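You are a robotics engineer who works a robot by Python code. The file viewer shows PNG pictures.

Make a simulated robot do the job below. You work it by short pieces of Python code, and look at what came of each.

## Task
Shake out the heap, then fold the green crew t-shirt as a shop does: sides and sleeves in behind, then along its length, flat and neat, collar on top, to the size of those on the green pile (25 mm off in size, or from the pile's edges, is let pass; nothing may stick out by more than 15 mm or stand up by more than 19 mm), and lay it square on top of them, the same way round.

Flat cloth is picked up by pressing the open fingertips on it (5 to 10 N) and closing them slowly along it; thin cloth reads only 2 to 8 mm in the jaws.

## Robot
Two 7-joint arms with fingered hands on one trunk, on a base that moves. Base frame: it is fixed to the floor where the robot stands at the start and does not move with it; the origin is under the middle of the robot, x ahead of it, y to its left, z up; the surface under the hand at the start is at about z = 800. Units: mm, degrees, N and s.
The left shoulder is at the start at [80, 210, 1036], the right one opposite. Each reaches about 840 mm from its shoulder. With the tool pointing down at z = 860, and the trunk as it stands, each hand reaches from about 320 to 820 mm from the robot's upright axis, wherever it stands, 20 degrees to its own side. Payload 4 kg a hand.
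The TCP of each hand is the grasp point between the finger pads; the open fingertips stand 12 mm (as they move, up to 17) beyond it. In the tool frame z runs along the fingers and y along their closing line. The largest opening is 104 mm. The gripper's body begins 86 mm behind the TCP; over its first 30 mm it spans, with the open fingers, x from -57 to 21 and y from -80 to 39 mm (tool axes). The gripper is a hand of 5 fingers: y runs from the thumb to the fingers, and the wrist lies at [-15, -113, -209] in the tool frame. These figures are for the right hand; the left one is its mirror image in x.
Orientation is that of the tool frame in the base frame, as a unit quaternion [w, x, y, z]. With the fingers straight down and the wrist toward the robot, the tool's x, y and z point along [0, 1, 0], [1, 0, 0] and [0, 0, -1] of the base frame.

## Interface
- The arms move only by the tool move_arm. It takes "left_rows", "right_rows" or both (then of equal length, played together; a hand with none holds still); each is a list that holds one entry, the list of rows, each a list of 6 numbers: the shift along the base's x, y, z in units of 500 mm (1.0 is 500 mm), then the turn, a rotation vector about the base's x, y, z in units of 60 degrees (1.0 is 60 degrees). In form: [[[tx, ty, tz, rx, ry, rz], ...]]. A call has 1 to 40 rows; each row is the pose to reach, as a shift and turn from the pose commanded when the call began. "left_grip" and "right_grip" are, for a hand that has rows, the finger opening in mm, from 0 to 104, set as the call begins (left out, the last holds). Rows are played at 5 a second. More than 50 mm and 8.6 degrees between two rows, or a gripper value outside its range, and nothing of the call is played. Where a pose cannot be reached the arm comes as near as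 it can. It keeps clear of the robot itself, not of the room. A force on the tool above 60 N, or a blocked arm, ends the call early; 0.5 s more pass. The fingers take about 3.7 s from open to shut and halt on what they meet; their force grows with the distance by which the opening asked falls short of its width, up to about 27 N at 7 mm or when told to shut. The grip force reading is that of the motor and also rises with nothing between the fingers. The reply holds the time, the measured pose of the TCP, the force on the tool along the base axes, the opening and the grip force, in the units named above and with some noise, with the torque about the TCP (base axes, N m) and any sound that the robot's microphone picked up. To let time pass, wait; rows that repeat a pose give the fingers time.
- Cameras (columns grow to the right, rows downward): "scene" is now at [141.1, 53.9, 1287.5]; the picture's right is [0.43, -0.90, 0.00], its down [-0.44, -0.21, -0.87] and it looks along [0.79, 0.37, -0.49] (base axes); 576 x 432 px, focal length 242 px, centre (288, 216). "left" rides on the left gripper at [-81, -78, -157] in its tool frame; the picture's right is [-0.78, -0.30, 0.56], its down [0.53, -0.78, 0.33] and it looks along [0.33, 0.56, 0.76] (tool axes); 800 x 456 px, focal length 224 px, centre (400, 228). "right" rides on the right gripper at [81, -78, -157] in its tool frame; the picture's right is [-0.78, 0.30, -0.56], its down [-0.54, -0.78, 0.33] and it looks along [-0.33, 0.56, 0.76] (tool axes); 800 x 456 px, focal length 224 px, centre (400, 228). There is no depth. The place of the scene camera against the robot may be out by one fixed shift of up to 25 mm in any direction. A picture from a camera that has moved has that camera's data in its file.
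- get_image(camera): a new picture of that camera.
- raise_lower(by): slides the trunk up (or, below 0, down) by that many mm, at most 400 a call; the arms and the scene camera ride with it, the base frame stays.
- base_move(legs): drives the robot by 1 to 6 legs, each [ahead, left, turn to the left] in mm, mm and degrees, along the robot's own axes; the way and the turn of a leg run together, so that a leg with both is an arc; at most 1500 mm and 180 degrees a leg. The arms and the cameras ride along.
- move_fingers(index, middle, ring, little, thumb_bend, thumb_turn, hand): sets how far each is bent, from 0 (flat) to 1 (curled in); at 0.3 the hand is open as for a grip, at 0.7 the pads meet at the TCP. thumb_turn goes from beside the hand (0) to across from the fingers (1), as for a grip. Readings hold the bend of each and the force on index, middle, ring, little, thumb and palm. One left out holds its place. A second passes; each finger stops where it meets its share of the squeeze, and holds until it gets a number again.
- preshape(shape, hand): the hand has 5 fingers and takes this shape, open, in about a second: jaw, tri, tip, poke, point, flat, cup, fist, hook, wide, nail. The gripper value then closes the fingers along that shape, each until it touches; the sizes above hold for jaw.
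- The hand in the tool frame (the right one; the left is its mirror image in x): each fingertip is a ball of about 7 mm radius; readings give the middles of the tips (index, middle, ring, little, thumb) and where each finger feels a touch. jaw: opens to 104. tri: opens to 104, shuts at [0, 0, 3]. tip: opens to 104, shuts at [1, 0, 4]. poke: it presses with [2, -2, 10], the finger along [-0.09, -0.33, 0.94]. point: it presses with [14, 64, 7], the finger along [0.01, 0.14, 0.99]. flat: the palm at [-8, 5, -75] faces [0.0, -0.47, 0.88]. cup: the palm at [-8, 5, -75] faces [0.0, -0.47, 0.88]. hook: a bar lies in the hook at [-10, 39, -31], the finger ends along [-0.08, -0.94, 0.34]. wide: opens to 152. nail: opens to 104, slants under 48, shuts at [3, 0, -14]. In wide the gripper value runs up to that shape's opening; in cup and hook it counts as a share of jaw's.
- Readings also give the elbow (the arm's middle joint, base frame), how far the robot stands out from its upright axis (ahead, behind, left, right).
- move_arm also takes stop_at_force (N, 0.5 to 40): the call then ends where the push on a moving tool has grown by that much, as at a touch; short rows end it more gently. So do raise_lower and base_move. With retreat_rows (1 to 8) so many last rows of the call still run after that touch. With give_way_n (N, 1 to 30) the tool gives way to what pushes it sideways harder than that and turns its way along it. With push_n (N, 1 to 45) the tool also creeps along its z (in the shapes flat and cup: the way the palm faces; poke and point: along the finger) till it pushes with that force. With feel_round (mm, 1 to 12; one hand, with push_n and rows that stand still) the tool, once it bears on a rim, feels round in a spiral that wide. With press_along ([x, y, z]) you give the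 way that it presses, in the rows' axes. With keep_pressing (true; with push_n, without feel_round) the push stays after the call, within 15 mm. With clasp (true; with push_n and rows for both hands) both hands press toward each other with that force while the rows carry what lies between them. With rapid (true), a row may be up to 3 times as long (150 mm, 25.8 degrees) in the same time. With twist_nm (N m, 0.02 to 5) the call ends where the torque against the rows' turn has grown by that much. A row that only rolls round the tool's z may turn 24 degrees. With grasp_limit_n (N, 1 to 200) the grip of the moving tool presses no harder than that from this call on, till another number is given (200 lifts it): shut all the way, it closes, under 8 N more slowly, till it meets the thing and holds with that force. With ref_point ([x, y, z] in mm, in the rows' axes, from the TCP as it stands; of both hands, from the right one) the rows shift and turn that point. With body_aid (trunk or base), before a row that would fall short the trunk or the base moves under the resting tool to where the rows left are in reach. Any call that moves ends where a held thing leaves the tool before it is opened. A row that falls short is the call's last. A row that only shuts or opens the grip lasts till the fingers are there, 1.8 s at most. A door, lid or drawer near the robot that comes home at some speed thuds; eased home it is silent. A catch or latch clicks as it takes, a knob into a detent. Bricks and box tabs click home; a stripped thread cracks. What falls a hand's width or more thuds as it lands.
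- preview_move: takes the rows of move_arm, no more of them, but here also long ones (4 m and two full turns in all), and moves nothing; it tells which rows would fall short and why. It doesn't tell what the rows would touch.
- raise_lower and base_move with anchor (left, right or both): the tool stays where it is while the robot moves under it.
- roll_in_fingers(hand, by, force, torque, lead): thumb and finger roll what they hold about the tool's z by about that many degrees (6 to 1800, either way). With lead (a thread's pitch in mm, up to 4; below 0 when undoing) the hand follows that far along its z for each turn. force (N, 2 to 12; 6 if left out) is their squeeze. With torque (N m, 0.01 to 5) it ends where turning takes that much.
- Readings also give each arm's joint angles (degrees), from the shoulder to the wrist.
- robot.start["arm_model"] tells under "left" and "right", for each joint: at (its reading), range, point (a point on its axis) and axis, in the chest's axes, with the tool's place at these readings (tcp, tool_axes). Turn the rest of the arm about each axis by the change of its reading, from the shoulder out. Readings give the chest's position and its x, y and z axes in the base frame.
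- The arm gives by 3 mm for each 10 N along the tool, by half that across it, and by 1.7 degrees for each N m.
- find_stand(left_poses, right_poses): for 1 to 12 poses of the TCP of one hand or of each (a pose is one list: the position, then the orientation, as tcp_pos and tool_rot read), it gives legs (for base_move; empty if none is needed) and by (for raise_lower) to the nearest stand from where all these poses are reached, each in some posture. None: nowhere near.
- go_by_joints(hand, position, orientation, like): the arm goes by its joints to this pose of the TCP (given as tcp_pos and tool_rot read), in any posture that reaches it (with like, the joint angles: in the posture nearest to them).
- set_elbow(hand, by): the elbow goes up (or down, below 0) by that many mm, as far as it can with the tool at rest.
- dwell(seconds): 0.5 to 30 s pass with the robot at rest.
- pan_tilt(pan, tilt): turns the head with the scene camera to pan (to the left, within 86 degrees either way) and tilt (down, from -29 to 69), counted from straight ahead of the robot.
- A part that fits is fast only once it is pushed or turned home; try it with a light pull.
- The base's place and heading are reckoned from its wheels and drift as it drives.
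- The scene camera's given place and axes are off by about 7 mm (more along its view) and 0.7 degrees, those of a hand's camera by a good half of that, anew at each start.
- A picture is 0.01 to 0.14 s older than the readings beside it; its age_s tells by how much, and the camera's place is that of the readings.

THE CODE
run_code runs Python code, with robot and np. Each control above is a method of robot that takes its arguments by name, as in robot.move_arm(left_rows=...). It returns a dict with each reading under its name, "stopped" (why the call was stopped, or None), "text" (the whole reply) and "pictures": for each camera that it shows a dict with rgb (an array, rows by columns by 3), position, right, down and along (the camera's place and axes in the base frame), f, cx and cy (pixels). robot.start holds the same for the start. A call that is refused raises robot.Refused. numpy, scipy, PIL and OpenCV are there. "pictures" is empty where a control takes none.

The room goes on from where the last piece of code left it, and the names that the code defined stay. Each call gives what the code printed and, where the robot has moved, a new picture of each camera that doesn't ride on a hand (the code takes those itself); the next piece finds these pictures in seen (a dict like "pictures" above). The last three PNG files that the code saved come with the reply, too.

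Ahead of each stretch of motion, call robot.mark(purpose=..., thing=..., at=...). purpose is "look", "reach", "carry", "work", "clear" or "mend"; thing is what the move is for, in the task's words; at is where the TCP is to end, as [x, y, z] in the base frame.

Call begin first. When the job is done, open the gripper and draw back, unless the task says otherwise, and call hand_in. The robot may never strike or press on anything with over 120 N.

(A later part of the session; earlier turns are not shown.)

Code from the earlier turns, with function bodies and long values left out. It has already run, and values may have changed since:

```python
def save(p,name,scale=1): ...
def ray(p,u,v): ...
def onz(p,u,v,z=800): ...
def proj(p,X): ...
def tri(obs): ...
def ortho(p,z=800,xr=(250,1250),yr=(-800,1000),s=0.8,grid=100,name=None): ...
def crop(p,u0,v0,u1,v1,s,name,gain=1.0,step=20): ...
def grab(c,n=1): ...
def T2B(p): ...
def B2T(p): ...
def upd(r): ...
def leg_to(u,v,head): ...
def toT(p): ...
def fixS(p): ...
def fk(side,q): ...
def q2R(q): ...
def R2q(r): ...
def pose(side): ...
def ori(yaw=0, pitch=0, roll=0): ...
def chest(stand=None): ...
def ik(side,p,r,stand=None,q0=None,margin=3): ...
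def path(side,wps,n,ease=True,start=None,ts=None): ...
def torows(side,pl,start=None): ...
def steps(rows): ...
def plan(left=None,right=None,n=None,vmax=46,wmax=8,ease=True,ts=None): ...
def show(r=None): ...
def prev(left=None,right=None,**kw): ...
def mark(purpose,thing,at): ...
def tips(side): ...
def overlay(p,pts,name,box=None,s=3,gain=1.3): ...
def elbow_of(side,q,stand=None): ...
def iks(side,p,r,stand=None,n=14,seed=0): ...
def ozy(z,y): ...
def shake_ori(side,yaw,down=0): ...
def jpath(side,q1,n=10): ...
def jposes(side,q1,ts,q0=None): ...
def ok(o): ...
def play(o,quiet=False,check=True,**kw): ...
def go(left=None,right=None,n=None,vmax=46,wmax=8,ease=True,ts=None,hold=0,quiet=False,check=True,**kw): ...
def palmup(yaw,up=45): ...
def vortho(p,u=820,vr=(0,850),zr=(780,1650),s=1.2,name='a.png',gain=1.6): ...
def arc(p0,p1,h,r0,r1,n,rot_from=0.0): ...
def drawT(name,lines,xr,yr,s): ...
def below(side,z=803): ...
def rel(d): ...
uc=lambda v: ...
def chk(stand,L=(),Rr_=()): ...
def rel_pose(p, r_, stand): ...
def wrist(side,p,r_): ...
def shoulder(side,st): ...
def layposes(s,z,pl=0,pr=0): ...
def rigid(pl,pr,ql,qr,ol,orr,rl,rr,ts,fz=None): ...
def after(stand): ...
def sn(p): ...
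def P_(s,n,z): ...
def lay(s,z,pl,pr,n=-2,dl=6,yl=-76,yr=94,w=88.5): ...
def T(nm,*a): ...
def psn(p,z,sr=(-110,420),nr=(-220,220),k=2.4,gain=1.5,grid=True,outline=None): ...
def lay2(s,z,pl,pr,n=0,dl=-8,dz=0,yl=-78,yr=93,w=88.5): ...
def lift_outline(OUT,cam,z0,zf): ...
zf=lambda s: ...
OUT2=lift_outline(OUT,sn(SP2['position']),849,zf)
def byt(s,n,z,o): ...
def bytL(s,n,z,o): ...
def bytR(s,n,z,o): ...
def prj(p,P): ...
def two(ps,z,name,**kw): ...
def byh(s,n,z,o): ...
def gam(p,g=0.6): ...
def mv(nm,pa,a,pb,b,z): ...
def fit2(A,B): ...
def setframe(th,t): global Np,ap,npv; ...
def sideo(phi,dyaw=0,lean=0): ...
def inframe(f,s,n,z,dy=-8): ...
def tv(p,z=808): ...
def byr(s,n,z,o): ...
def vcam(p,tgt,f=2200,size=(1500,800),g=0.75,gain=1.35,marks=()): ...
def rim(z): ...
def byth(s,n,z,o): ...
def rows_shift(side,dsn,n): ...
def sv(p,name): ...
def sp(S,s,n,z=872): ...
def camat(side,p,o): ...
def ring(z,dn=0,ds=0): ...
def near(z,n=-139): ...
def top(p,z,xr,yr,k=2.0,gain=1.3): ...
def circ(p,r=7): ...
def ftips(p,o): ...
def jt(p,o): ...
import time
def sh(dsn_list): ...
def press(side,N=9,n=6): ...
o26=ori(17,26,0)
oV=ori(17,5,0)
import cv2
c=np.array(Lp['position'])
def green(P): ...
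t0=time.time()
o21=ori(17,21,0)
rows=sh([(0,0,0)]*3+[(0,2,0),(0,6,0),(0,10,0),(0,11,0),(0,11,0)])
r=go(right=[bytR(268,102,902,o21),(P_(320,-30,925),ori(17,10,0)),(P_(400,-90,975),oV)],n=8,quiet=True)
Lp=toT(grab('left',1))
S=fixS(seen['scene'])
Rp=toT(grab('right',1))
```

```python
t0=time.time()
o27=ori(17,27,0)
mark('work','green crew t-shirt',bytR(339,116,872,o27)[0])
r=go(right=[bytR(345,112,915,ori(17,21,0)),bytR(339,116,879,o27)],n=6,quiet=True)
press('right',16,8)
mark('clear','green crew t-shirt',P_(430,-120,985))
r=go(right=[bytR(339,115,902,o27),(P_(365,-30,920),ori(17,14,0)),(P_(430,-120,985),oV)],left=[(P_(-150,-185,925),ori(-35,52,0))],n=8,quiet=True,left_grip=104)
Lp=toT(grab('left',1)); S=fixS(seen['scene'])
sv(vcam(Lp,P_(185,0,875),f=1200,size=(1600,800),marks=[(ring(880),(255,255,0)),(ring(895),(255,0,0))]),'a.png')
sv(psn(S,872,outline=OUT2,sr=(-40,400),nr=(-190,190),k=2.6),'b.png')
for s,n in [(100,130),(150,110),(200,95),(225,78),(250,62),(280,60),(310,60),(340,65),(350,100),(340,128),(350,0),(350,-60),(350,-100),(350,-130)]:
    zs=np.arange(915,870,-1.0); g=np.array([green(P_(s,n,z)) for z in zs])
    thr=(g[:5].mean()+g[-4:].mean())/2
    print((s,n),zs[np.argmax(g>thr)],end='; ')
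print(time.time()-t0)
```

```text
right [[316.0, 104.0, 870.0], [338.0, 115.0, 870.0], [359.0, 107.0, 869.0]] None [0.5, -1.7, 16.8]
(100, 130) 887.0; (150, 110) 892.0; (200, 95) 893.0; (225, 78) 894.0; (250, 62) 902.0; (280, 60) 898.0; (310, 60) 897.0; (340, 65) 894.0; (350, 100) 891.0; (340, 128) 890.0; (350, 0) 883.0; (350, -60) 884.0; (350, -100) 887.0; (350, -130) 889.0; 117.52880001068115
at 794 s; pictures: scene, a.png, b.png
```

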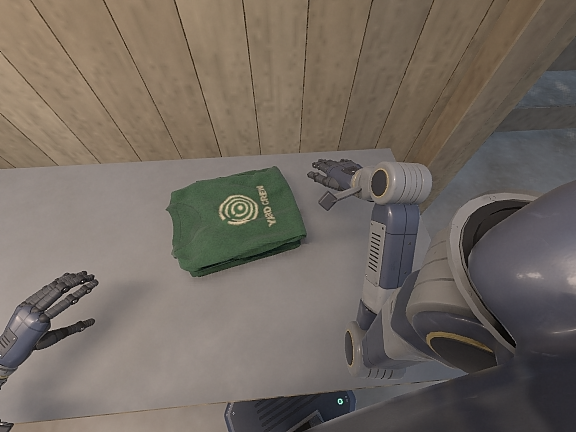

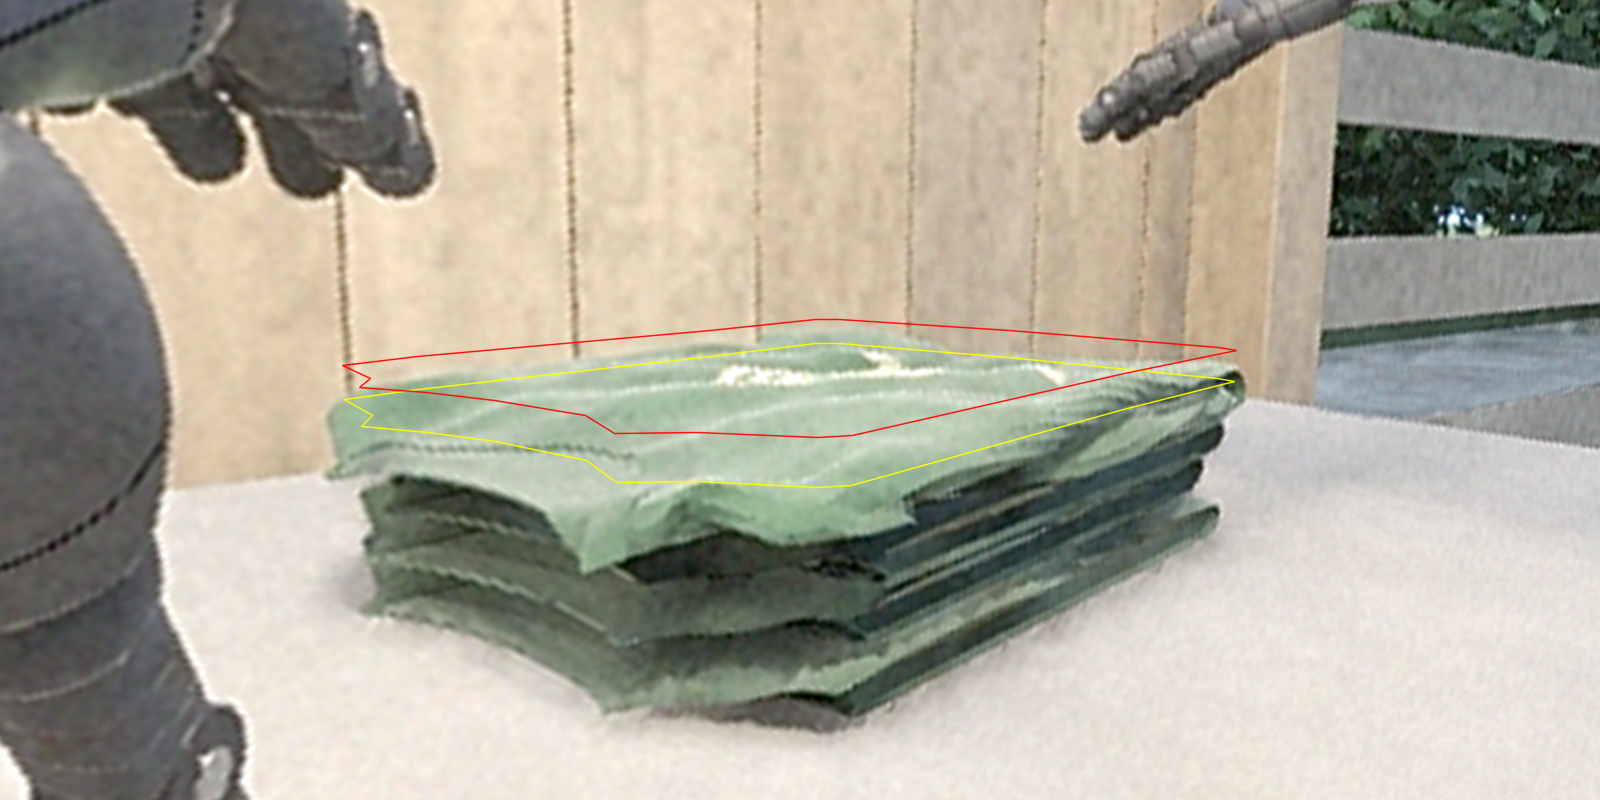

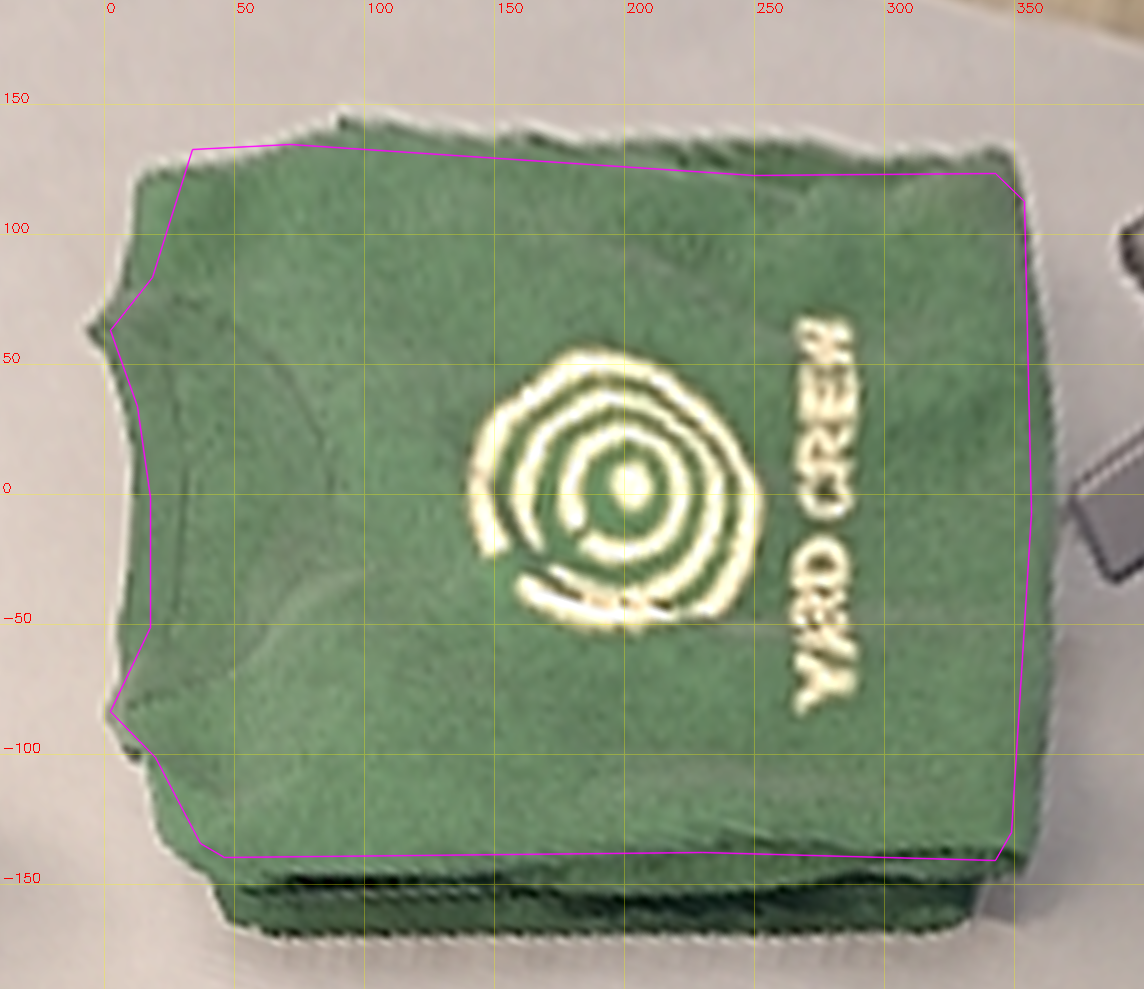

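Request:
hand_in()

```text
Handed in.
```

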